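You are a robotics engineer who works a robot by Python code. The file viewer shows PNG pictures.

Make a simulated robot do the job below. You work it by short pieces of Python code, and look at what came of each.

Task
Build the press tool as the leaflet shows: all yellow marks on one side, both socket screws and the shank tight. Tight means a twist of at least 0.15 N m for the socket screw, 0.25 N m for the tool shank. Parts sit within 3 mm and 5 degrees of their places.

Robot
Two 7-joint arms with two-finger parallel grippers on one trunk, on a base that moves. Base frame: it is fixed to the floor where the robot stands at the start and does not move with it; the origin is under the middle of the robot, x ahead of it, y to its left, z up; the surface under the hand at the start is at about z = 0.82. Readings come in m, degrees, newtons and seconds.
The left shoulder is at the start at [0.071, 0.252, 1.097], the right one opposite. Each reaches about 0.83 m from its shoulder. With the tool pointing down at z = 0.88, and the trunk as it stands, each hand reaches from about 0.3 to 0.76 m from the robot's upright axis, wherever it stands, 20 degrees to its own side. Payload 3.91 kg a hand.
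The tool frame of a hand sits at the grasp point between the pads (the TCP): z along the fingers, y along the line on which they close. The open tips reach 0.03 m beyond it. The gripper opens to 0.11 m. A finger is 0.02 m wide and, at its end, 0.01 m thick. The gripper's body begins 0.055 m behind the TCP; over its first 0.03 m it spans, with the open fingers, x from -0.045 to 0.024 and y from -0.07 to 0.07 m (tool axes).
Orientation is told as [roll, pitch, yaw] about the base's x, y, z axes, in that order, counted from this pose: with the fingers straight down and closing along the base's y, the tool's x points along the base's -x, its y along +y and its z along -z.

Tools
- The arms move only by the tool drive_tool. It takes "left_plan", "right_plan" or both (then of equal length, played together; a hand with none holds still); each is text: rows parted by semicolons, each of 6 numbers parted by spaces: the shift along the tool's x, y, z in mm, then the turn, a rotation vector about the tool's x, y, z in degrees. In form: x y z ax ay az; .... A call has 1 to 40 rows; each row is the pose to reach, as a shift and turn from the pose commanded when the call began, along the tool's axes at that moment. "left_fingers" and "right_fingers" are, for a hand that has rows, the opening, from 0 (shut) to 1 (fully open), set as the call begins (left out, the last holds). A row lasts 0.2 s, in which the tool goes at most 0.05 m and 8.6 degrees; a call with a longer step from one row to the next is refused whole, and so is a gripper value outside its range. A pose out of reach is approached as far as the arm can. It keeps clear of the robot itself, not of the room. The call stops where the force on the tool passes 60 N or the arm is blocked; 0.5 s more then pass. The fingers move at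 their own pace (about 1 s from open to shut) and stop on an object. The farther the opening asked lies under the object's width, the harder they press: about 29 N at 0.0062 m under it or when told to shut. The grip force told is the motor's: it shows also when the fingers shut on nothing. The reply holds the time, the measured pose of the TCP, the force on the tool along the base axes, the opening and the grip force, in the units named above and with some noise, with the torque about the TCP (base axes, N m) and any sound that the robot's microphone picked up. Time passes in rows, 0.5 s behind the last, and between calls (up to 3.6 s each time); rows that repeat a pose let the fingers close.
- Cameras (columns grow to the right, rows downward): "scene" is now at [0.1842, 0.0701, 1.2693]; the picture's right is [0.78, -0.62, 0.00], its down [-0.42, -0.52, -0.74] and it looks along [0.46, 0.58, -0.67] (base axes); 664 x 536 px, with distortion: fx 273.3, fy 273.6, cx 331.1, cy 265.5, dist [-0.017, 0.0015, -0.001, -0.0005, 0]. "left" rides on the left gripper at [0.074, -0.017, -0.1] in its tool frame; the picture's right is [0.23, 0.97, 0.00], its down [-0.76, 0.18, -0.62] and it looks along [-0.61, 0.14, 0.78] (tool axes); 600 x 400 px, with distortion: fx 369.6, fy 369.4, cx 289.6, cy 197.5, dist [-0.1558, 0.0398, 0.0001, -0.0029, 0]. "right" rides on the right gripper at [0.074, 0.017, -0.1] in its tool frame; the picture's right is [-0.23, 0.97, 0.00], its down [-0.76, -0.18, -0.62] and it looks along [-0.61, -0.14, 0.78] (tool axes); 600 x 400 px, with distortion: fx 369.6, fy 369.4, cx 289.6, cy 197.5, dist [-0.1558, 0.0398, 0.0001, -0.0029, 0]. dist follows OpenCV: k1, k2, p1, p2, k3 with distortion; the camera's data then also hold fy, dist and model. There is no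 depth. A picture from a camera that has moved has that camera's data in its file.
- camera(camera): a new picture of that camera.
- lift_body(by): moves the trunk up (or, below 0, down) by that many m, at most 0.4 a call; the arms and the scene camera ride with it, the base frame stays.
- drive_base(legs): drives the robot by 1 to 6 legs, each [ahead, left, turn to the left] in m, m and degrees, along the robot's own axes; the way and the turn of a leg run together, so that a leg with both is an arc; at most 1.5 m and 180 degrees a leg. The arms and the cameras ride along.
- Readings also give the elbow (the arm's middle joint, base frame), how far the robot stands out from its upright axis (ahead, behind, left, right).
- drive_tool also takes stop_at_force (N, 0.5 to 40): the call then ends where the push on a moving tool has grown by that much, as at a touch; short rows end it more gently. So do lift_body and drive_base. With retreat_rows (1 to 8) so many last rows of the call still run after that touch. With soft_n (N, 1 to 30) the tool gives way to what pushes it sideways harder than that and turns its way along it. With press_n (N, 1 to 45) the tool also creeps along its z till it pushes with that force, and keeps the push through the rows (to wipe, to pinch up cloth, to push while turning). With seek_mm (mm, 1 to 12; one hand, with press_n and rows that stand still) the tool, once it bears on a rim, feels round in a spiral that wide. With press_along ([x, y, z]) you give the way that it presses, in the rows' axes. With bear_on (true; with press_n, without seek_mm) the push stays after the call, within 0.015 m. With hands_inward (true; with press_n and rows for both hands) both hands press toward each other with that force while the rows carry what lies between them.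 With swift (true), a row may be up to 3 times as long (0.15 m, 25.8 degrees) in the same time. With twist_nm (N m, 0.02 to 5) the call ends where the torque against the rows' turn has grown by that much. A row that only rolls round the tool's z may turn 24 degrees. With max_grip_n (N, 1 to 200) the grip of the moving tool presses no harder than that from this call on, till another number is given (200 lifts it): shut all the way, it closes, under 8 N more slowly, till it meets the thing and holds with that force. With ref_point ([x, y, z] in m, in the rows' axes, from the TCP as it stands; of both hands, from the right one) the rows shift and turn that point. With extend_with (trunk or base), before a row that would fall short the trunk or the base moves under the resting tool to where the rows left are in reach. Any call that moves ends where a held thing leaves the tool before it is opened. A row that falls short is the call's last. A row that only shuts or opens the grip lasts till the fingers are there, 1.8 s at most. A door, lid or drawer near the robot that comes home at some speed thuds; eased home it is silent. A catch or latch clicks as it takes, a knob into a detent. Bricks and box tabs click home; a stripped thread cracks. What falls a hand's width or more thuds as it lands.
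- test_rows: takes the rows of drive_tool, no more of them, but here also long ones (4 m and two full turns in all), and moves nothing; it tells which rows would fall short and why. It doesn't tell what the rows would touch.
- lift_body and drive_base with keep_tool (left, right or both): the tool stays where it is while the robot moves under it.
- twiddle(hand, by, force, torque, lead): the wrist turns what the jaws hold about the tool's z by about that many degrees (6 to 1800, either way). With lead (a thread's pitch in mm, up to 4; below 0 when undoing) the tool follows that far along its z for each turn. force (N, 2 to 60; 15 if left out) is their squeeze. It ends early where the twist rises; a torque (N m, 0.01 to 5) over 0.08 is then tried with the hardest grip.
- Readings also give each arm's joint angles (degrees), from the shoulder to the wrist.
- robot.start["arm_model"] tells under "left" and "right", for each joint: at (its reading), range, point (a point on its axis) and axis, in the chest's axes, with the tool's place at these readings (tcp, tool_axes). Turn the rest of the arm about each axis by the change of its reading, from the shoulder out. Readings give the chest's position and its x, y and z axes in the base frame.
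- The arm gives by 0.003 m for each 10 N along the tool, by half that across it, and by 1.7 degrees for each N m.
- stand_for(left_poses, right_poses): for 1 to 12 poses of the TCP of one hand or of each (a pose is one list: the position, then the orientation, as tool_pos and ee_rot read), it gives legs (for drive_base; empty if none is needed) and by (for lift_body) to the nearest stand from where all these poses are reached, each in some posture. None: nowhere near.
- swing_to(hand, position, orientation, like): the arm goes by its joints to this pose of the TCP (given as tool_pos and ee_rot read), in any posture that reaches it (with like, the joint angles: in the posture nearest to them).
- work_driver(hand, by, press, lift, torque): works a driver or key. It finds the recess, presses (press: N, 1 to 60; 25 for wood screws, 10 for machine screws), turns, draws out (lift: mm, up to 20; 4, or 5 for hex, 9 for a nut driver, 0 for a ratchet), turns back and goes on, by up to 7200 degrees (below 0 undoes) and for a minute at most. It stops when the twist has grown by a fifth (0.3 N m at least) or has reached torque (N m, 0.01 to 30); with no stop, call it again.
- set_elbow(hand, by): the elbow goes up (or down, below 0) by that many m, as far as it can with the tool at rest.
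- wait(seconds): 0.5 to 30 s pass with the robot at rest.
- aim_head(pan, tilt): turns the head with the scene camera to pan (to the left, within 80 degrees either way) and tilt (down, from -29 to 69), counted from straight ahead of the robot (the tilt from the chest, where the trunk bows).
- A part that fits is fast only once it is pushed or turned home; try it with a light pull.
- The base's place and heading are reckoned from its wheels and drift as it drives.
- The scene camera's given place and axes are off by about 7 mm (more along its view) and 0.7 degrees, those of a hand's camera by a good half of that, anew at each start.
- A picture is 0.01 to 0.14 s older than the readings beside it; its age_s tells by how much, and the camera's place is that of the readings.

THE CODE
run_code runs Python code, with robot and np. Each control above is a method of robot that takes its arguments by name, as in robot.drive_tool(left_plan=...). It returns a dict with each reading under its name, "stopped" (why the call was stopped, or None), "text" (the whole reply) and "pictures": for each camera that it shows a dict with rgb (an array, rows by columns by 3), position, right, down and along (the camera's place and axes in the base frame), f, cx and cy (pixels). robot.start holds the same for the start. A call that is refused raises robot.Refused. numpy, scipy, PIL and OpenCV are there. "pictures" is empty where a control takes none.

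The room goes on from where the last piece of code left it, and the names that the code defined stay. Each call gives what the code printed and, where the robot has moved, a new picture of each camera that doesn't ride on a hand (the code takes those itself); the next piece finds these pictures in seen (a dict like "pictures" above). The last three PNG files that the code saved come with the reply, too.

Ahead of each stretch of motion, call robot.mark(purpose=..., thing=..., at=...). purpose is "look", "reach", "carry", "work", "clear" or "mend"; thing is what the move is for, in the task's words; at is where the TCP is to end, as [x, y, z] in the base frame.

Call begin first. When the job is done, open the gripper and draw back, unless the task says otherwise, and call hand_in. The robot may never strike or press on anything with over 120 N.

Request:
begin()

```text
The code runs in /workdir/runs/start0.
clock: 0.0
left_tool_pos: [0.3314, 0.4045, 1.0839]
left_ee_rot: [-0.1, 0.1, 0.0]
left_force: [-0.3, -0.6, 0.0]
left_torque: [0.02, -0.03, 0.01]
left_grip_width: 0.1102
left_finger_force: 0.0
left_joint angles: [41.9, 107.3, 13.2, 125.2, 119.0, -99.9, 37.9]
left_elbow: [0.0792, 0.5649, 1.2043]
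right_tool_pos: [0.4301, 0.0459, 1.099]
right_ee_rot: [0.0, -0.1, 0.0]
right_force: [0.4, -0.1, -0.5]
right_torque: [-0.03, 0.0, 0.0]
right_grip_width: 0.1099
right_finger_force: 0.1
right_joint angles: [131.6, 2.5, -69.7, 87.5, 101.5, -110.9, 89.2]
right_elbow: [0.3962, -0.2368, 1.176]
trunk travel left (down, up): [-0.362, 0.153]
robot x, y, heading: [-0.0003, -0.0025, 0.1]
stands out: [0.484, 0.303, 0.645, 0.317]
chest position: [0.0532, 0.0001, 1.1075]
chest axes: [[0.8665, 0.0, -0.4991], [0.0, 1.0, 0.0], [0.4991, 0.0, 0.8665]]
head pan, tilt: [51.4, 42.1]
at 0 s; pictures: scene
```

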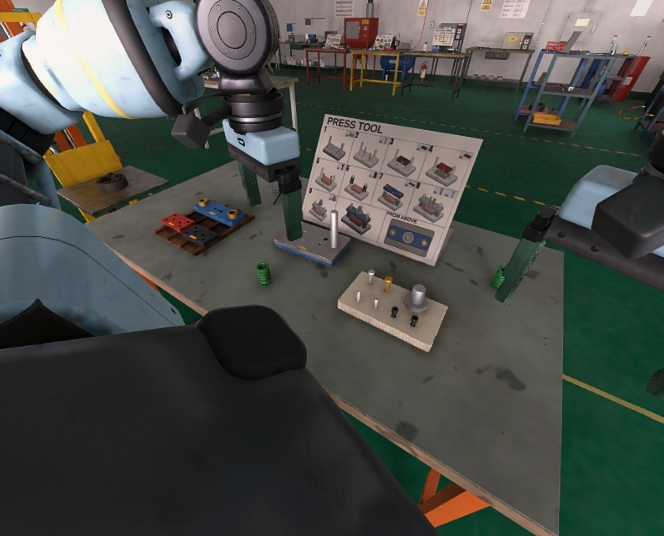

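```python
from PIL import Image
import cv2, json
print(robot.start.keys())
for k,v in robot.start.items():
    if k not in('pictures','text'): print(k, v)
def save(p,name,scale=1,crop=None):
    im=p['rgb'] if isinstance(p,dict) else p
    if crop: im=im[crop[1]:crop[3],crop[0]:crop[2]]
    im=Image.fromarray(np.ascontiguousarray(im).astype(np.uint8))
    if scale!=1: im=im.resize((int(im.width*scale),int(im.height*scale)),Image.LANCZOS)
    im.save(name)
P={}
for c in ['scene','left','right']:
    r=robot.camera(camera=c)
    P[c]=r['pictures'][c]
    print({k:v for k,v in P[c].items() if k!='rgb'})
save(P['scene'],'s.png',3,(130,90,530,380))
save(P['left'],'l.png',2)
save(P['right'],'r.png',2)
```

```text
dict_keys(['stopped', 'text', 'clock', 'left_tool_pos', 'left_ee_rot', 'left_force', 'left_torque', 'left_grip_width', 'left_finger_force', 'left_joint angles', 'left_elbow', 'right_tool_pos', 'right_ee_rot', 'right_force', 'right_torque', 'right_grip_width', 'right_finger_force', 'right_joint angles', 'right_elbow', 'trunk travel left (down, up)', 'robot x, y, heading', 'stands out', 'chest position', 'chest axes', 'head pan, tilt', 'pictures', 'arm_model'])
stopped None
clock 0.0
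left_tool_pos [0.3314, 0.4045, 1.0839]
left_ee_rot [-0.1, 0.1, 0.0]
left_force [-0.3, -0.6, 0.0]
left_torque [0.02, -0.03, 0.01]
left_grip_width 0.1102
left_finger_force 0.0
left_joint angles [41.9, 107.3, 13.2, 125.2, 119.0, -99.9, 37.9]
left_elbow [0.0792, 0.5649, 1.2043]
right_tool_pos [0.4301, 0.0459, 1.099]
right_ee_rot [0.0, -0.1, 0.0]
right_force [0.4, -0.1, -0.5]
right_torque [-0.03, 0.0, 0.0]
right_grip_width 0.1099
right_finger_force 0.1
right_joint angles [131.6, 2.5, -69.7, 87.5, 101.5, -110.9, 89.2]
right_elbow [0.3962, -0.2368, 1.176]
trunk travel left (down, up) [-0.362, 0.153]
robot x, y, heading [-0.0003, -0.0025, 0.1]
stands out [0.484, 0.303, 0.645, 0.317]
chest position [0.0532, 0.0001, 1.1075]
chest axes [[0.8665, 0.0, -0.4991], [0.0, 1.0, 0.0], [0.4991, 0.0, 0.8665]]
head pan, tilt [51.4, 42.1]
arm_model {'left': {'at': [41.86, 107.32, 13.25, 125.16, 118.97, -99.87, 37.9], 'range': [[-66.0, 170.0], [-23.0, 147.0], [-147.0, 147.0], [2.0, 144.0], [-164.0, 164.0], [-115.0, 115.0], [-172.0, 172.0]], 'point': [[0.02, 0.182, 0.0], [0.02, 0.252, 0.0], [0.0002, 0.3473, 0.0221], [-0.0287, 0.5677, 0.0981], [0.0342, 0.5304, 0.1704], [0.157, 0.4039, 0.2825], [0.1844, 0.4039, 0.2348]], 'axis': [[0.0, -1.0, 0.0], [0.7448, 0.0, 0.6673], [0.1986, -0.9547, -0.2217], [0.7908, 0.2897, -0.5392], [-0.5877, 0.6055, -0.5366], [-0.5327, -0.7888, -0.3067], [-0.4992, 0.0002, 0.8665]], 'slides': [False, False, False, False, False, False, False], 'tcp': [0.2518, 0.4039, 0.1178], 'tool_axes': [[-0.8665, 0.0004, -0.4992], [0.0004, 1.0, 0.0001], [0.4992, -0.0002, -0.8665]]}, 'right': {'at': [131.6, 2.51, -69.72, 87.49, 101.5, -110.9, 89.2], 'range': [[-66.0, 170.0], [-23.0, 147.0], [-147.0, 147.0], [2.0, 144.0], [-164.0, 164.0], [-115.0, 115.0], [-172.0, 172.0]], 'point': [[0.02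, -0.182, 0.0], [0.02, -0.252, 0.0], [0.0946, -0.2564, 0.0662], [0.2627, -0.2385, 0.2293], [0.2689, -0.1492, 0.2798], [0.2342, 0.046, 0.3457], [0.2616, 0.046, 0.298]], 'axis': [[0.0, -1.0, 0.0], [0.6639, 0.0, -0.7478], [0.7471, -0.0438, 0.6632], [-0.6341, -0.3463, 0.6914], [-0.1665, 0.9343, 0.3152], [0.8664, -0.014, 0.4991], [0.4992, -0.0005, -0.8665]], 'slides': [False, False, False, False, False, False, False], 'tcp': [0.329, 0.0459, 0.181], 'tool_axes': [[-0.8665, 0.0, -0.4992], [0.0003, 1.0, -0.0004], [0.4992, -0.0005, -0.8665]]}}
{'position': array([0.1842, 0.0701, 1.2693]), 'right': array([ 0.7814, -0.624 ,  0.    ]), 'down': array([-0.4181, -0.5236, -0.7423]), 'along': array([ 0.4632,  0.58  , -0.6701]), 'f': 273.3, 'cx': 331.1, 'cy': 265.5, 'fy': 273.6, 'dist': array([-0.017 ,  0.0015, -0.001 , -0.0005,  0.    ]), 'model': 'radial', 'age_s': 0.093}
{'position': array([0.2567, 0.3874, 1.1849]), 'right': array([-2.267e-01,  9.739e-01,  3.000e-04]), 'down': array([0.7612, 0.177 , 0.624 ]), 'along': array([ 0.6077,  0.1417, -0.7815]), 'f': 369.6, 'cx': 289.6, 'cy': 197.5, 'fy': 369.4, 'dist': array([-1.558e-01,  3.980e-02,  1.000e-04, -2.900e-03,  0.000e+00]), 'model': 'radial', 'age_s': 0.089}
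{'position': array([0.3553, 0.0638, 1.2015]), 'right': array([ 2.268e-01,  9.739e-01, -5.000e-04]), 'down': array([ 0.7612, -0.1769,  0.6239]), 'along': array([ 0.6076, -0.1418, -0.7815]), 'f': 369.6, 'cx': 289.6, 'cy': 197.5, 'fy': 369.4, 'dist': array([-1.558e-01,  3.980e-02,  1.000e-04, -2.900e-03,  0.000e+00]), 'model': 'radial', 'age_s': 0.086}
at 0 s; pictures: s.png, l.png, r.png
```

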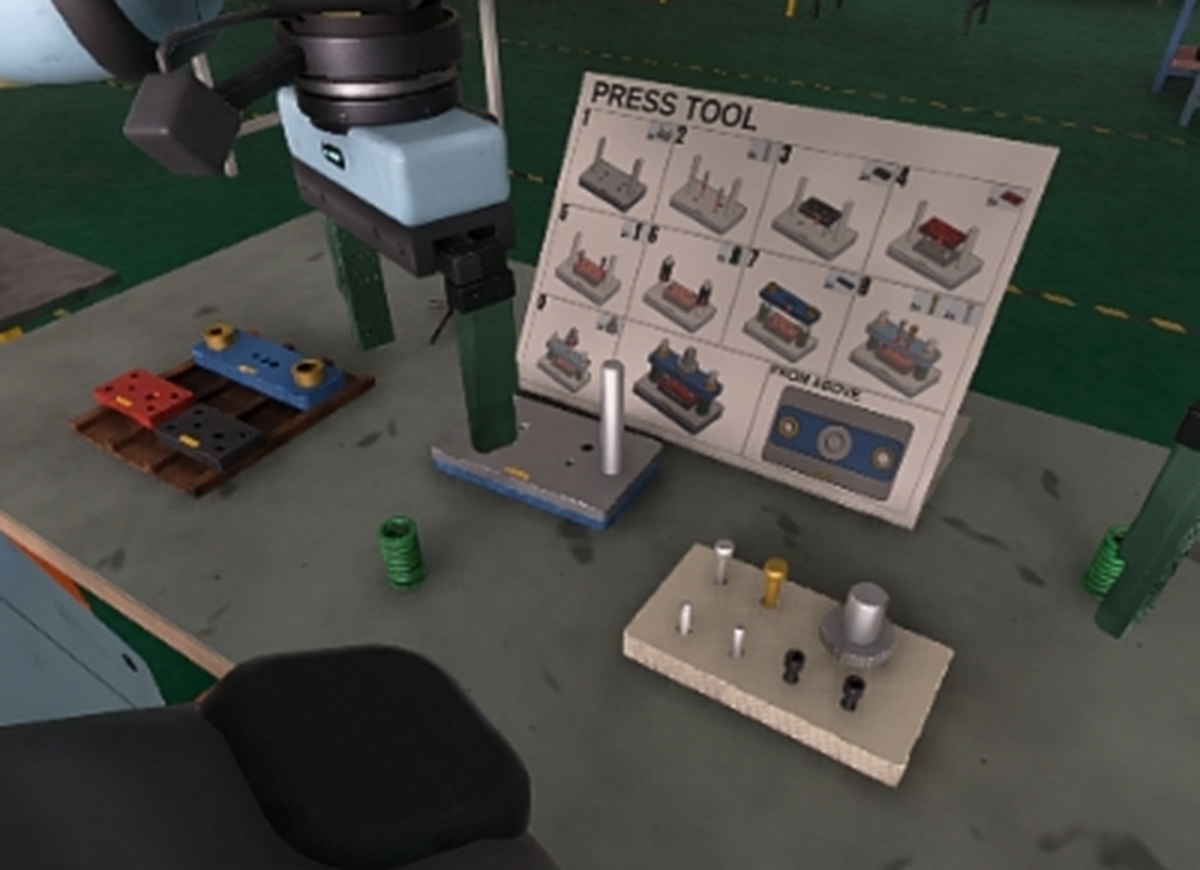

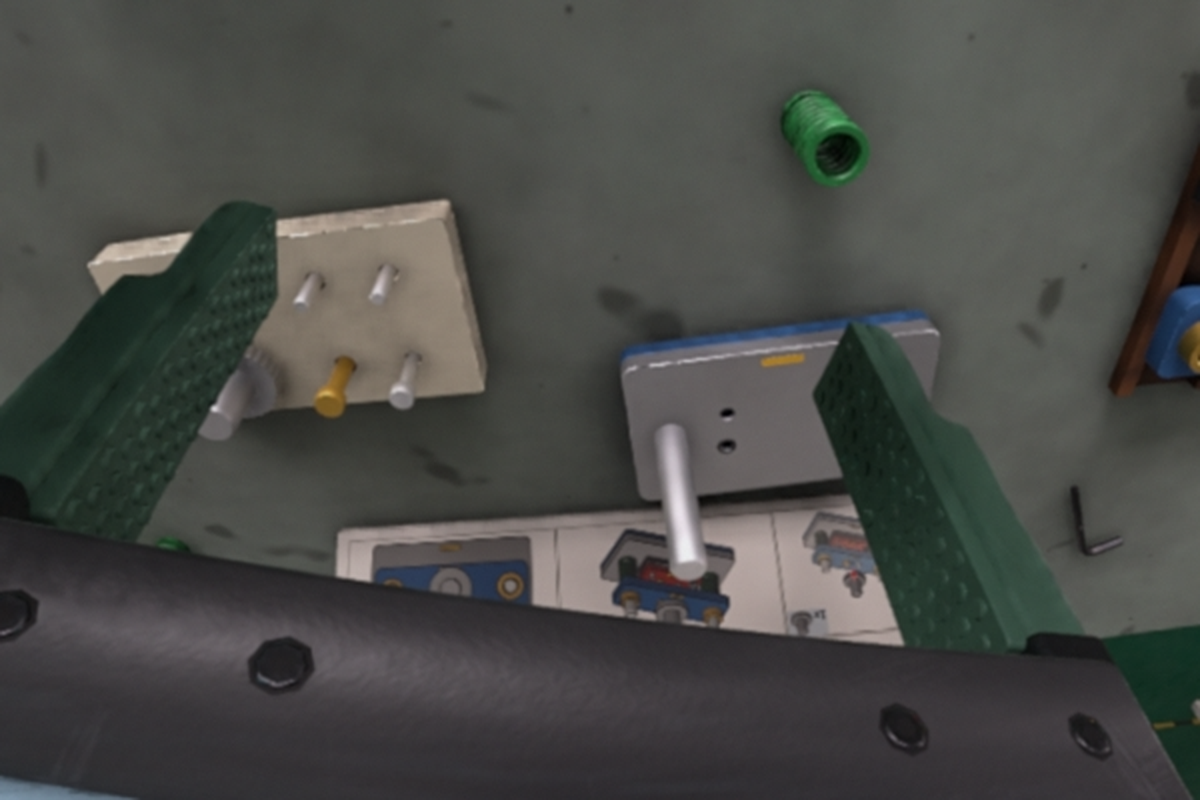

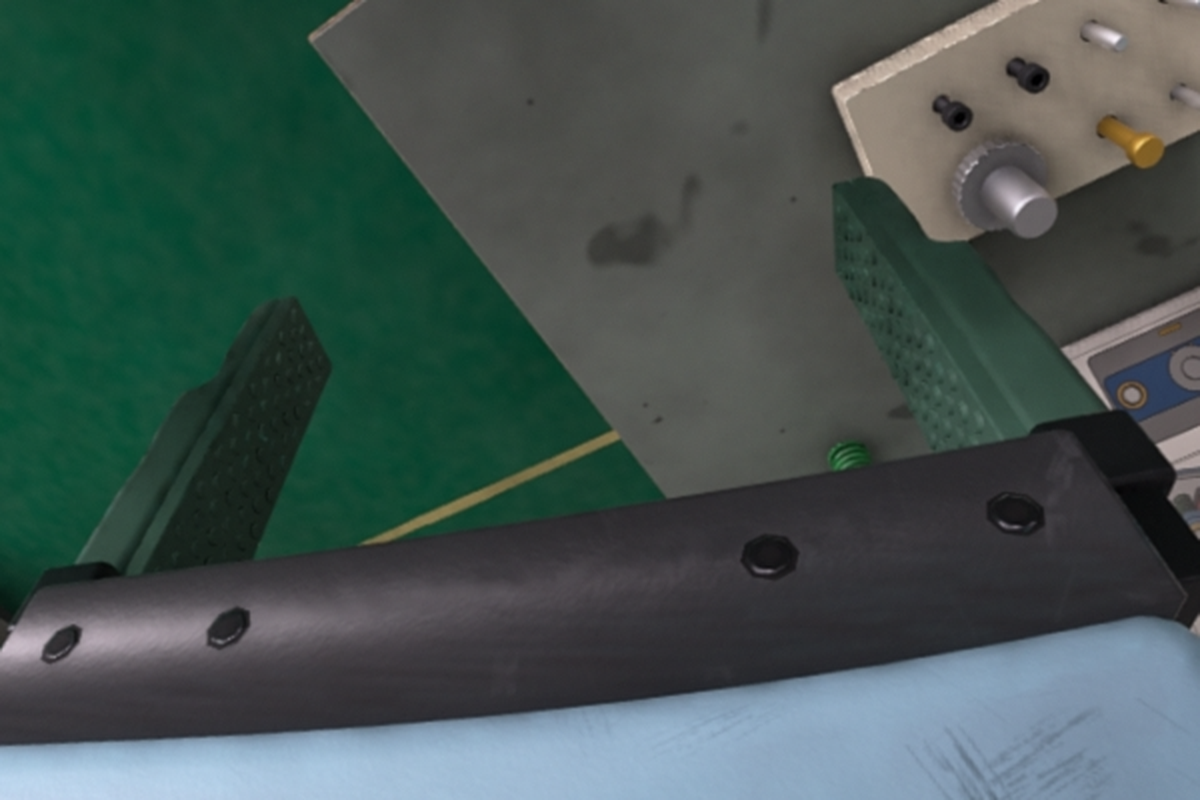

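```python
def K(p): return np.array([[p['f'],0,p['cx']],[0,p.get('fy',p['f']),p['cy']],[0,0,1.]])
def Rcam(p): return np.array([p['right'],p['down'],p['along']]).T
def ray(p,u,v):
    q=cv2.undistortPointsIter(np.array([[[u,v]]],float),K(p),np.array(p['dist'],float),None,None,(cv2.TERM_CRITERIA_COUNT|cv2.TERM_CRITERIA_EPS,100,1e-9))[0,0]
    d=Rcam(p)@np.array([q[0],q[1],1.]); return d/np.linalg.norm(d)
def onz(p,u,v,z):
    d=ray(p,u,v); o=np.array(p['position']); return o+d*(z-o[2])/d[2]
def proj(p,X):
    X=np.atleast_2d(np.array(X,float)); c=(X-np.array(p['position']))@Rcam(p)
    q,_=cv2.projectPoints(c,np.zeros(3),np.zeros(3),K(p),np.array(p['dist'],float)); return q[:,0]
def tri(obs):
    A=np.zeros((3,3));b=np.zeros(3);L=[]
    for p,u,v in obs:
        d=ray(p,u,v);o=np.array(p['position']);M=np.eye(3)-np.outer(d,d);A+=M;b+=M@o;L.append((M,o))
    X=np.linalg.solve(A,b); return X,[round(1000*np.linalg.norm(M@(X-o)),1) for M,o in L]
def shot(c,n=4):
    ps=[robot.camera(camera=c)['pictures'][c] for i in range(n)]
    p=dict(ps[-1]); p['rgb']=np.mean([q['rgb'].astype(float) for q in ps],0).round().astype(np.uint8)
    for k in('position','right','down','along'): p[k]=np.mean([q[k] for q in ps],0)
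    return p
np.set_printoptions(precision=4,suppress=True,linewidth=150)
S0=shot('scene',16); L0=shot('left',8); R0=shot('right',8)
print(robot.camera(camera='scene')['text'])
save(S0,'s.png',7,(295,105,490,270))
save(S0,'s2.png',8,(145,180,300,295))
save(S0,'s3.png',8,(320,255,470,360))
```

```text
taken
at 0 s; pictures: s.png, s2.png, s3.png
```

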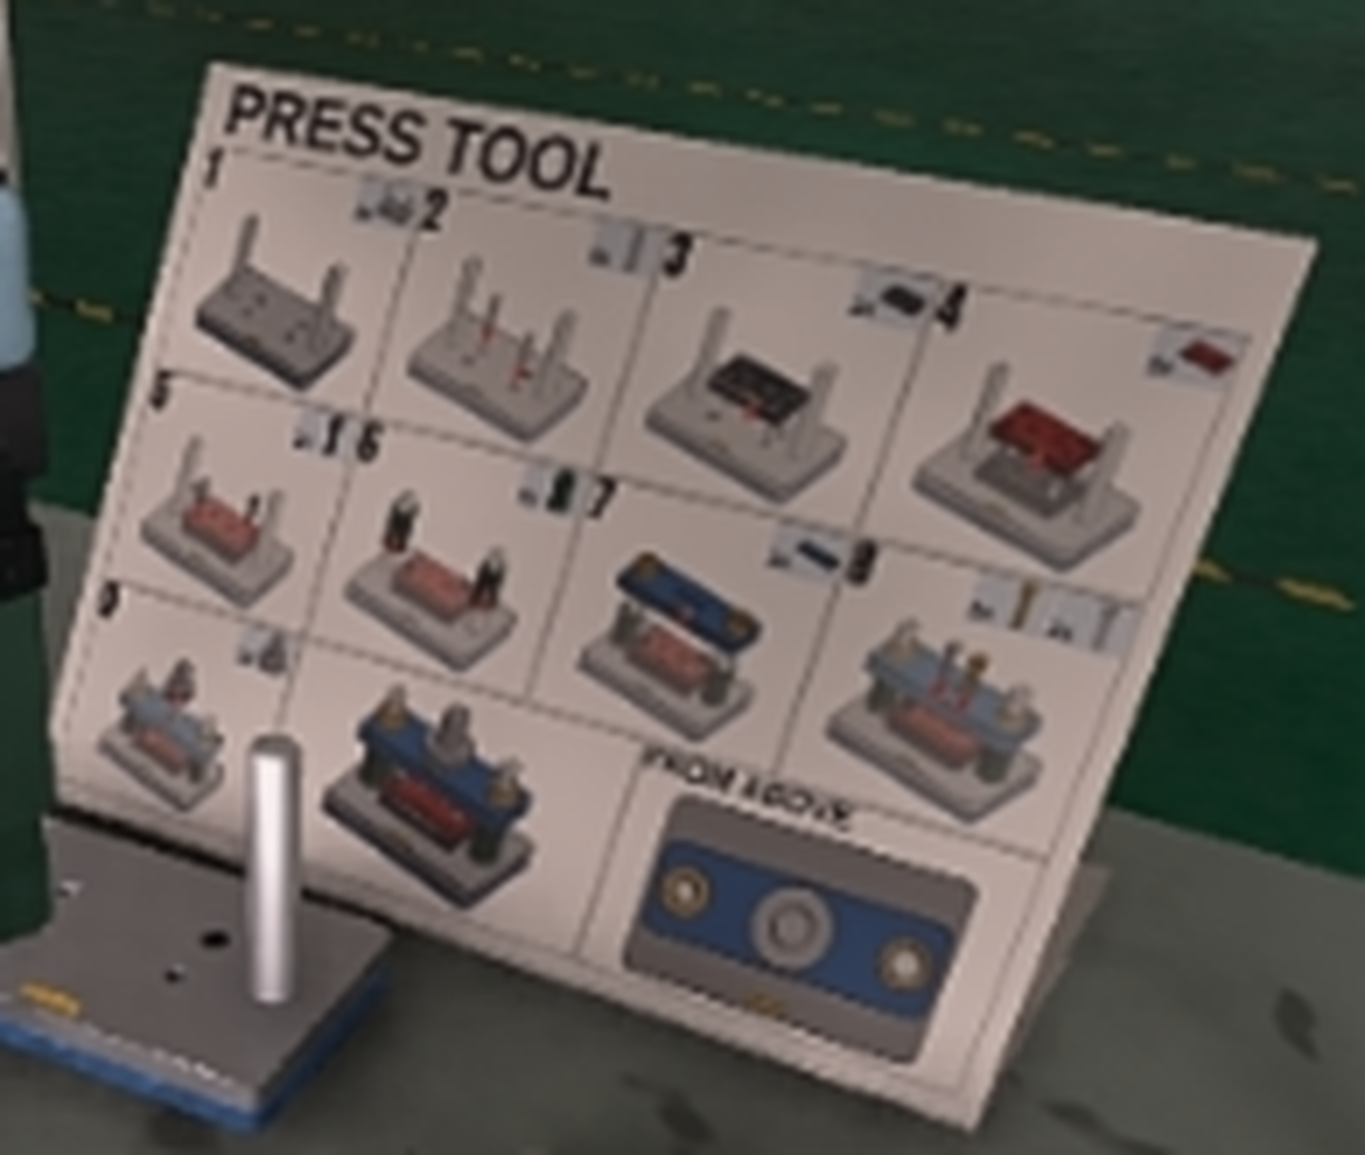

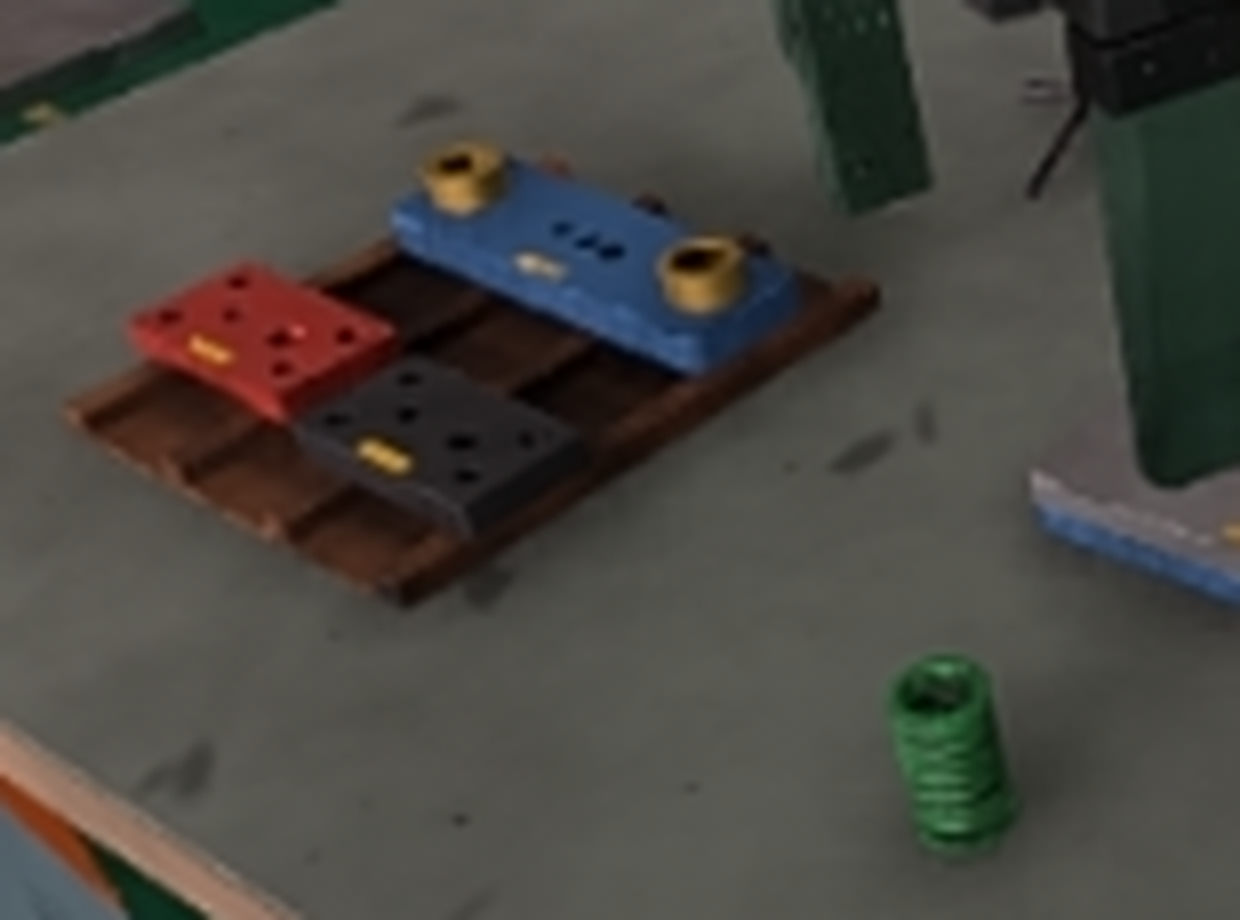

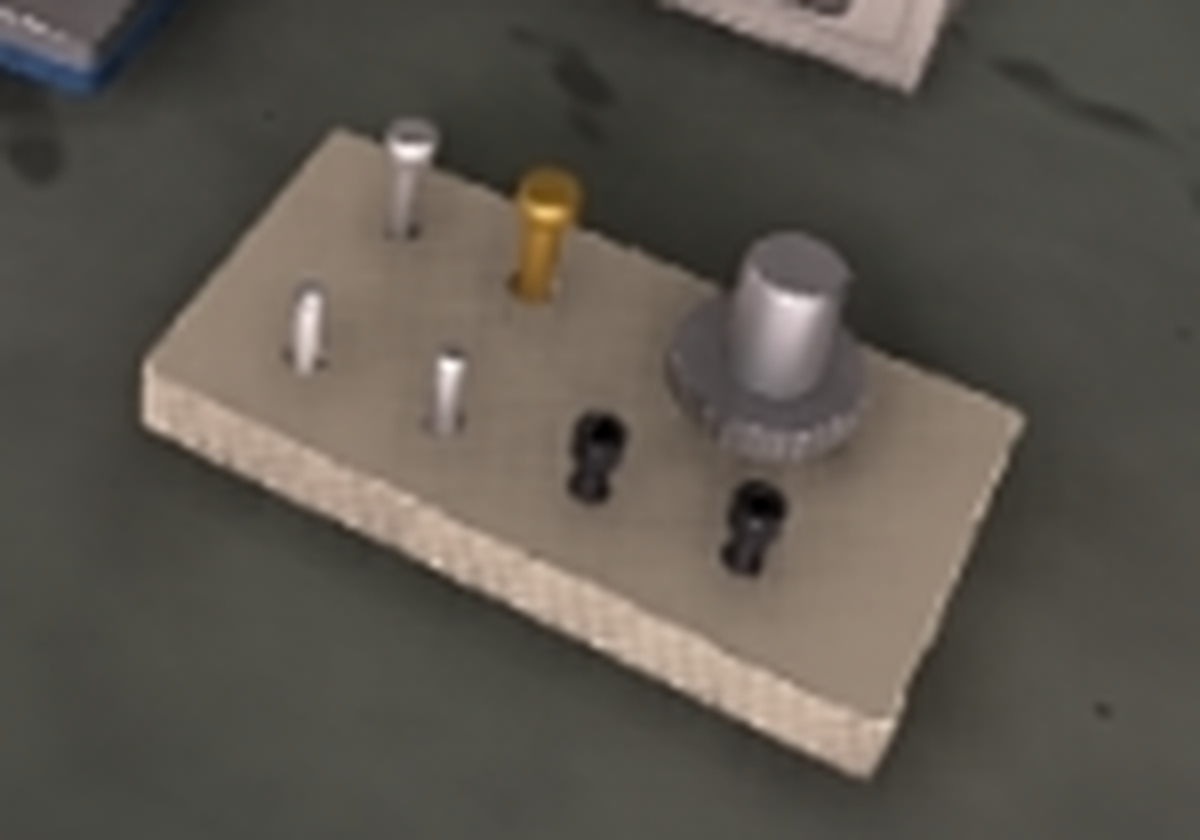

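```python
def cp(u,v,s,o=(0,0)): return (o[0]+(u+.5)/s-.5,o[1]+(v+.5)/s-.5)
s3=lambda u,v:(S0,)+cp(u,v,8,(320,255)); s2=lambda u,v:(S0,)+cp(u,v,8,(145,180)); s1=lambda u,v:(S0,)+cp(u,v,7,(295,105))
l=lambda u,v:(L0,)+cp(u,v,2); r_=lambda u,v:(R0,)+cp(u,v,2)
print('gold top',tri([s3(550,188),l(330,403),r_(1147,151)]))
print('silver top',tri([s3(411,133),l(401,399)]))
print('dowel1 top',tri([s3(311,286),l(376,299)]))
print('dowel2 top',tri([s3(452,351),l(301,304),r_(1121,44)]))
print('dowel2 bot',tri([s3(444,428),l(316,281),r_(1091,32)]))
print('shank top',tri([s3(797,263),l(214,425),r_(1036,216)]))
print('screw1',tri([s3(602,430),r_(1037,78)]))
print('screw2',tri([s3(760,500),r_(957,117)]))
print('spring top',tri([s2(938,690),l(837,154)]))
print('pillar top',tri([s1(273,745),l(688,568)]))
print('hole a',tri([s1(174,975),l(727,413)]))
print('hole b',tri([s1(215,939),l(727,446)]))
print('mark',tri([s1(50,998),l(783,360)]))
print('block corner',tri([s3(143,368),l(447,208)]))
for n,o,z in [('red',s2(262,330),.845),('black',s2(440,430),.845),('bush1',s2(460,160),.86),('bush2',s2(700,260),.86),('key',s2(1033,192),.82),('key2',s2(1088,105),.82),('keyl',l(1075,488),.82),('keyl',l(1085,550),.82),('keyl',l(1120,541),.82),
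  ('leaf bl',s1(50,805),.82),('leaf br',s1(975,1130),.82),('spring2',(S0,496,284),.82),('tbl',(S0,563,252),.82),('tbl',(S0,556,535),.82),('tbl',(S0,88,225),.82),('tbl',(S0,340,400),.82),('tbl',(S0,230,163),.82),
  ('base c',l(622,370),.845),('base c',l(940,328),.845),('base c',l(640,500),.845)]:
    print(n,onz(*o,z))
```

```text
gold top (array([0.526 , 0.3108, 0.8761]), [np.float64(3.0), np.float64(5.3), np.float64(3.5)])
silver top (array([0.5195, 0.3496, 0.8714]), [np.float64(4.2), np.float64(4.2)])
dowel1 top (array([0.4658, 0.3305, 0.8623]), [np.float64(3.1), np.float64(3.1)])
dowel2 top (array([0.473 , 0.2924, 0.8671]), [np.float64(2.8), np.float64(4.1), np.float64(2.7)])
dowel2 bot (array([0.4739, 0.2923, 0.84  ]), [np.float64(4.7), np.float64(5.2), np.float64(3.4)])
shank top (array([0.5461, 0.2496, 0.8863]), [np.float64(3.5), np.float64(6.6), np.float64(3.7)])
screw1 (array([0.4779, 0.2489, 0.8719]), [np.float64(0.9), np.float64(0.9)])
screw2 (array([0.4916, 0.2129, 0.8696]), [np.float64(0.1), np.float64(0.1)])
spring top (array([0.3494, 0.5356, 0.8459]), [np.float64(1.6), np.float64(1.6)])
pillar top (array([0.5512, 0.5165, 0.9304]), [np.float64(5.3), np.float64(5.3)])
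hole a (array([0.5293, 0.5495, 0.8191]), [np.float64(3.4), np.float64(3.4)])
hole b (array([0.5577, 0.5602, 0.8175]), [np.float64(3.7), np.float64(3.7)])
mark (array([0.4857, 0.5718, 0.8142]), [np.float64(2.3), np.float64(2.3)])
block corner (array([0.4291, 0.3567, 0.8289]), [np.float64(1.1), np.float64(1.1)])
red [0.2538 0.8579 0.845 ]
black [0.2826 0.7568 0.845 ]
bush1 [0.346  0.9059 0.86  ]
bush2 [0.3879 0.7788 0.86  ]
key [0.5365 0.8128 0.82  ]
key2 [0.5931 0.8641 0.82  ]
keyl [0.5427 0.8457 0.82  ]
keyl [0.6062 0.9081 0.82  ]
keyl [0.59   0.9348 0.82  ]
leaf bl [0.5543 0.6755 0.82  ]
leaf br [0.6907 0.3    0.82  ]
spring2 [0.751  0.1729 0.82  ]
tbl [1.0037 0.1193 0.82  ]
tbl [ 0.4054 -0.0815  0.82  ]
tbl [0.0416 1.0493 0.82  ]
tbl [0.3065 0.2004 0.82  ]
tbl [0.5635 1.228  0.82  ]
base c [0.4973 0.4684 0.845 ]
base c [0.4263 0.6385 0.845 ]
base c [0.5988 0.5085 0.845 ]
at 0 s; pictures: none, as the robot has not moved
```

```python
from scipy.spatial.transform import Rotation as Rot, Slerp
for n,p in [('rack',[.49,.21,.88]),('shank',[.546,.25,.89]),('base',[.54,.58,.87]),('basehi',[.53,.64,1.03]),('red',[.255,.88,.85]),('blue',[.38,.87,.86]),('spr1',[.35,.535,.86]),('spr2',[.76,.175,.86])]:
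    for yaw in (-68,22,112):
        r=robot.stand_for(left_poses=[p+[0,0,yaw]])
        print(n,yaw,r if r is None else r.get('text'))
a=[robot.camera(camera='left') for i in range(3)]
print(a[0].keys())
for x in a: print(x['pictures']['left']['position'],x['pictures']['left']['along'])
save(S0,'s.png',6,(170,90,370,270))
save(L0,'l.png',5,(290,130,600,330))
```

```text
rack -68 legs: []
by: 0.0
rack 22 legs: []
by: 0.0
rack 112 legs: []
by: 0.0
shank -68 legs: []
by: 0.0
shank 22 legs: []
by: 0.0
shank 112 legs: []
by: 0.0
base -68 legs: [[0.075, 0.0, 0.0]]
by: 0.0
base 22 legs: [[0.075, 0.0, 0.0]]
by: 0.0
base 112 legs: [[0.075, 0.0, 0.0]]
by: 0.0
basehi -68 legs: [[0.075, 0.075, 0.0]]
by: 0.0
basehi 22 legs: [[0.075, 0.075, 0.0]]
by: 0.0
basehi 112 legs: [[0.075, 0.075, 0.0]]
by: 0.0
red -68 legs: [[0.0, 0.15, 0.0]]
by: 0.0
red 22 legs: [[0.0, 0.15, 0.0]]
by: 0.0
red 112 legs: [[0.0, 0.15, 0.0]]
by: 0.0
blue -68 legs: [[0.15, 0.15, 0.0]]
by: 0.0
blue 22 legs: [[0.15, 0.15, 0.0]]
by: 0.0
blue 112 legs: [[0.15, 0.15, 0.0]]
by: 0.0
spr1 -68 legs: []
by: 0.0
spr1 22 legs: []
by: 0.0
spr1 112 legs: []
by: 0.0
spr2 -68 legs: [[0.075, 0.0, 0.0], [0.0, 0.0, -30.0]]
by: 0.0
spr2 22 legs: [[0.075, 0.0, 0.0], [0.0, 0.0, -30.0]]
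by: 0.0
spr2 112 legs: [[0.075, 0.0, 0.0], [0.0, 0.0, -30.0]]
by: 0.0
dict_keys(['stopped', 'text', 'taken', 'pictures'])
[0.2567 0.3874 1.1849] [ 0.6077  0.1417 -0.7815]
[0.2567 0.3874 1.1849] [ 0.6077  0.1417 -0.7815]
[0.2567 0.3874 1.1849] [ 0.6077  0.1417 -0.7815]
at 0 s; pictures: scene, s.png, l.png
```

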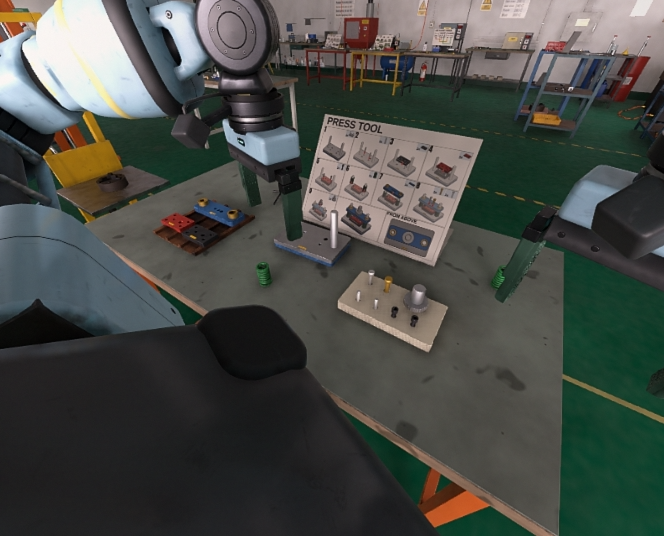

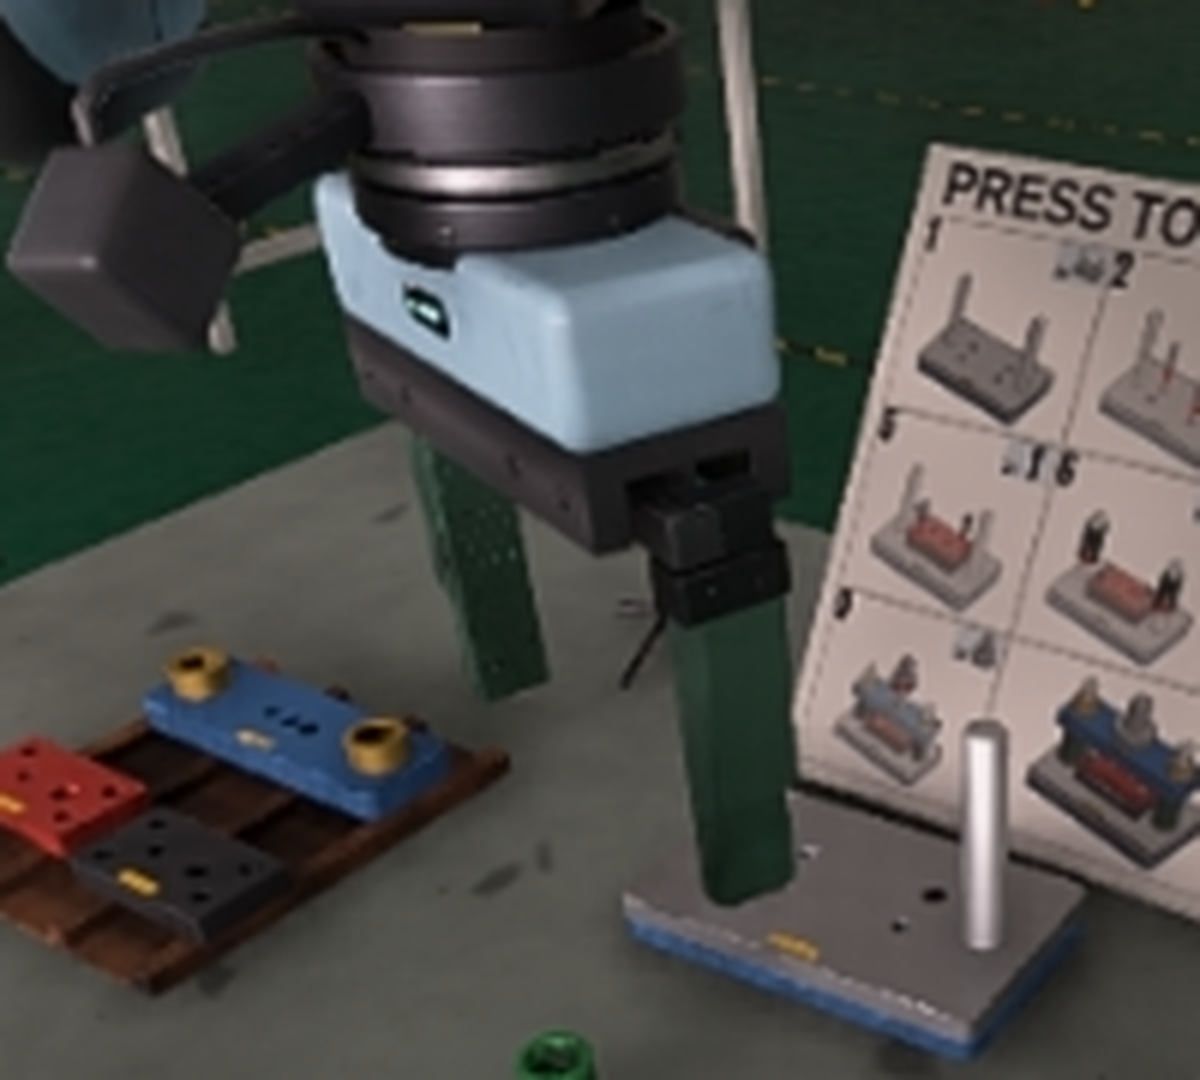

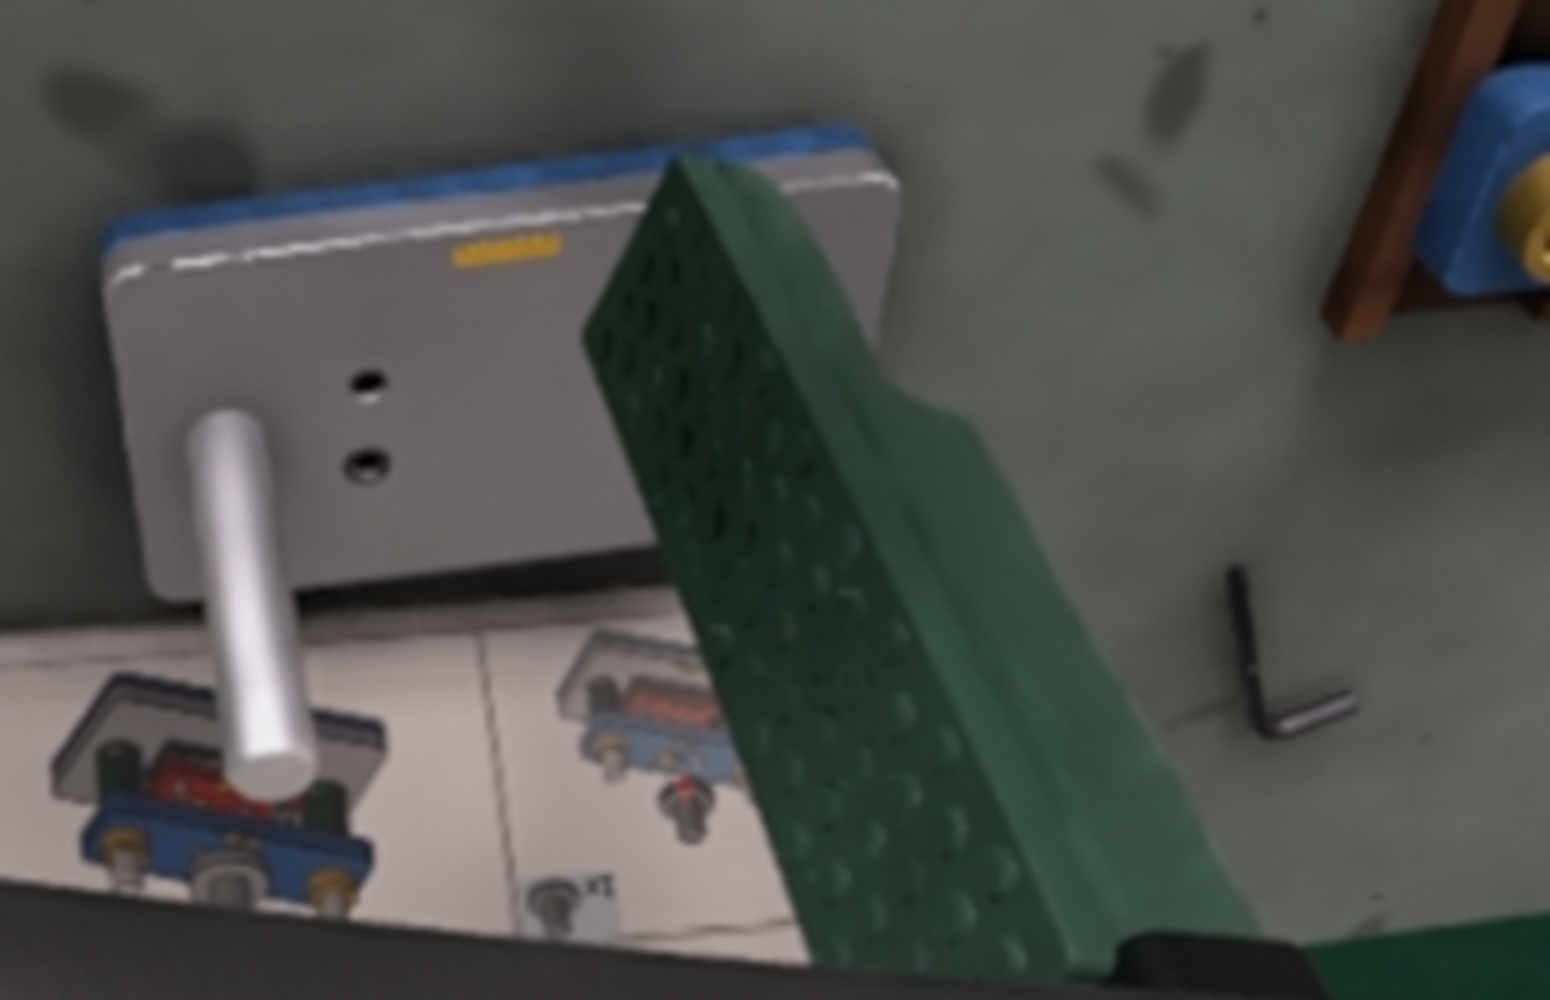

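```python
save(S0,'s.png',8,(380,430,530,536))
for px in [(433,470),(424,503),(440,520),(485,500),(455,487)]:
    print(px,[onz(S0,*px,z) for z in (0.0,0.2,0.5,0.75)])
AM=robot.start['arm_model']
R0m=np.diag([-1.,1,-1])
def rpy2R(a): return Rot.from_euler('xyz',a,degrees=True).as_matrix()@R0m
def R2rpy(R): return Rot.from_matrix(R@R0m).as_euler('xyz',degrees=True)
def fk(h,q,st):
    m=AM[h]; R=np.eye(3); t=np.zeros(3); pts=[]
    for i in range(7):
        p=np.array(m['point'][i]); a=np.array(m['axis'][i]); a/=np.linalg.norm(a)
        pts.append(R@p+t)
        Ri=Rot.from_rotvec(a*np.radians(q[i]-m['at'][i])).as_matrix()
        t=R@(p-Ri@p)+t; R=R@Ri
    C=np.array(st['chest axes']).T; c=np.array(st['chest position'])
    return C@(R@np.array(m['tcp'])+t)+c, C@R@np.array(m['tool_axes']).T, [C@p+c for p in pts]
print(fk('left',robot.start['left_joint angles'],robot.start))
print(fk('right',robot.start['right_joint angles'],robot.start))
```

```text
(433, 470) [array([0.639 , 0.0155, 0.    ]), array([0.5673, 0.0241, 0.2   ]), array([0.4598, 0.037 , 0.5   ]), array([0.3703, 0.0478, 0.75  ])]
(424, 503) [array([ 0.5329, -0.0241,  0.    ]), array([ 0.478 , -0.0092,  0.2   ]), array([0.3956, 0.013 , 0.5   ]), array([0.3269, 0.0316, 0.75  ])]
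(440, 520) [array([ 0.5389, -0.0875,  0.    ]), array([ 0.483 , -0.0626,  0.2   ]), array([ 0.3992, -0.0254,  0.5   ]), array([0.3293, 0.0056, 0.75  ])]
(485, 500) [array([ 0.7098, -0.1576,  0.    ]), array([ 0.627 , -0.1217,  0.2   ]), array([ 0.5028, -0.0679,  0.5   ]), array([ 0.3992, -0.0231,  0.75  ])]
(455, 487) [array([ 0.6588, -0.0677,  0.    ]), array([ 0.584 , -0.0459,  0.2   ]), array([ 0.4719, -0.0134,  0.5   ]), array([0.3784, 0.0137, 0.75  ])]
(array([0.3299, 0.4039, 1.0837]), array([[-1.    ,  0.0009, -0.001 ],
       [ 0.0009,  1.    , -0.0004],
       [ 0.001 , -0.0003, -1.    ]]), [array([0.0705, 0.1821, 1.0975]), array([0.0705, 0.2521, 1.0975]), array([0.0644, 0.3474, 1.1265]), array([0.0773, 0.5678, 1.2067]), array([0.1678, 0.5305, 1.2379]), array([0.3301, 0.4039, 1.2737]), array([0.33  , 0.4039, 1.2187])])
(array([0.4285, 0.0461, 1.1002]), array([[-1.    , -0.0003,  0.0002],
       [-0.0004,  1.    , -0.0002],
       [-0.0002, -0.0002, -1.    ]]), [array([ 0.0705, -0.1819,  1.0975]), array([ 0.0705, -0.2519,  1.0975]), array([ 0.1682, -0.2563,  1.1176]), array([ 0.3953, -0.2383,  1.1751]), array([ 0.4258, -0.149 ,  1.2158]), array([0.4285, 0.0461, 1.2902]), array([0.4285, 0.0462, 1.2352])])
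at 0 s; pictures: s.png
```

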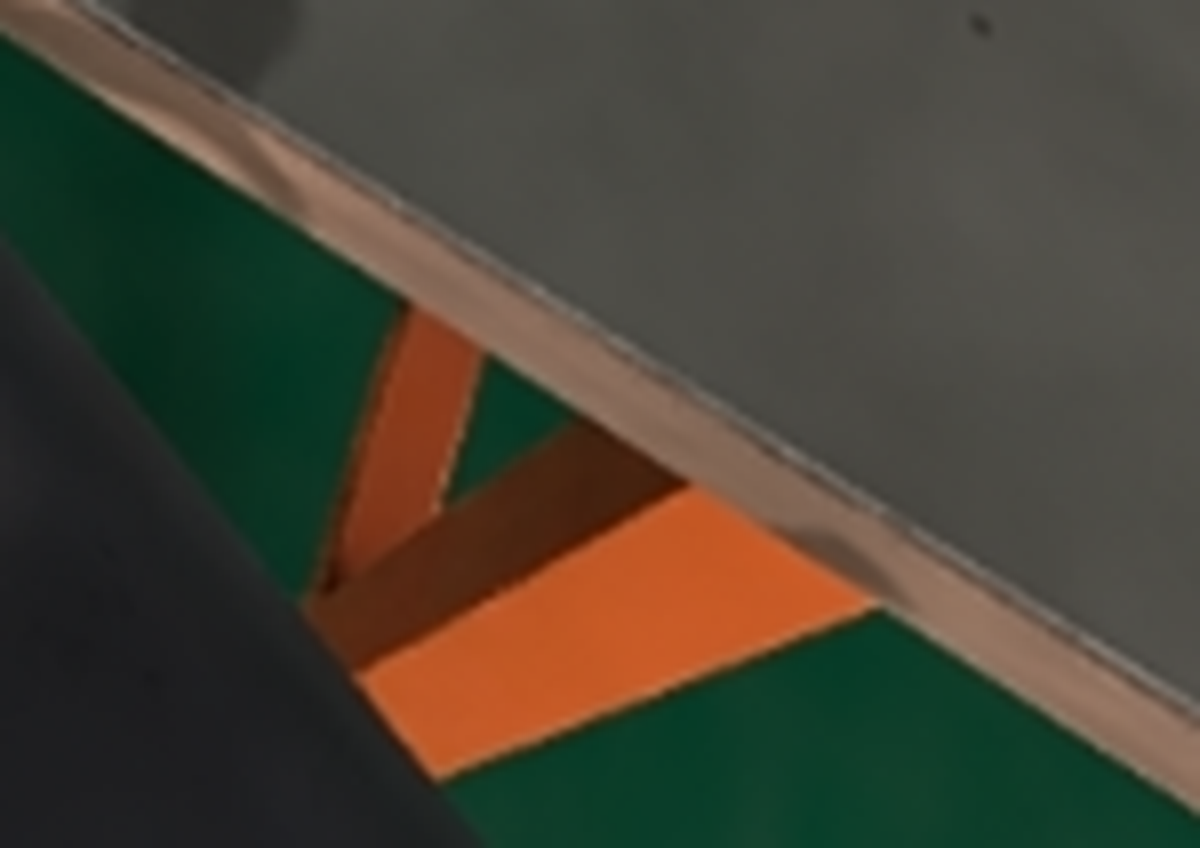

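```python
robot.mark(purpose='reach',thing='press tool parts',at=[0.351,0.555,1.084])
r=robot.drive_base(legs=[[0.02,0.15,0]])
print(r['text']); ST=r
L1=shot('left',8); S1=shot('scene',8); R1=shot('right',8)
save(L1,'l.png',2.5); save(R1,'r.png',2)
```

```text
clock: 2.1
left_tool_pos: [0.3489, 0.5528, 1.0833]
left_ee_rot: [-0.1, 0.1, 0.0]
left_force: [0.6, -0.1, 0.5]
left_torque: [0.04, -0.01, -0.03]
left_grip_width: 0.1102
left_finger_force: 0.2
left_joint angles: [41.9, 107.3, 13.2, 125.2, 119.0, -99.9, 37.9]
left_elbow: [0.0984, 0.7184, 1.2095]
right_tool_pos: [0.4498, 0.1949, 1.1002]
right_ee_rot: [0.0, -0.1, 0.0]
right_force: [0.3, 0.4, -0.3]
right_torque: [0.0, 0.01, -0.01]
right_grip_width: 0.1099
right_finger_force: 0.1
right_joint angles: [131.6, 2.5, -69.7, 87.5, 101.5, -110.9, 89.2]
right_elbow: [0.4146, -0.0937, 1.1748]
trunk travel left (down, up): [-0.362, 0.153]
robot x, y, heading: [0.0202, 0.1524, -0.0]
stands out: [0.484, 0.303, 0.645, 0.318]
chest position: [0.0737, 0.1491, 1.1075]
chest axes: [[0.8665, 0.0003, -0.4992], [0.0, 1.0, 0.0006], [0.4992, -0.0005, 0.8665]]
head pan, tilt: [51.4, 42.1]
at 2 s; pictures: scene, l.png, r.png
```

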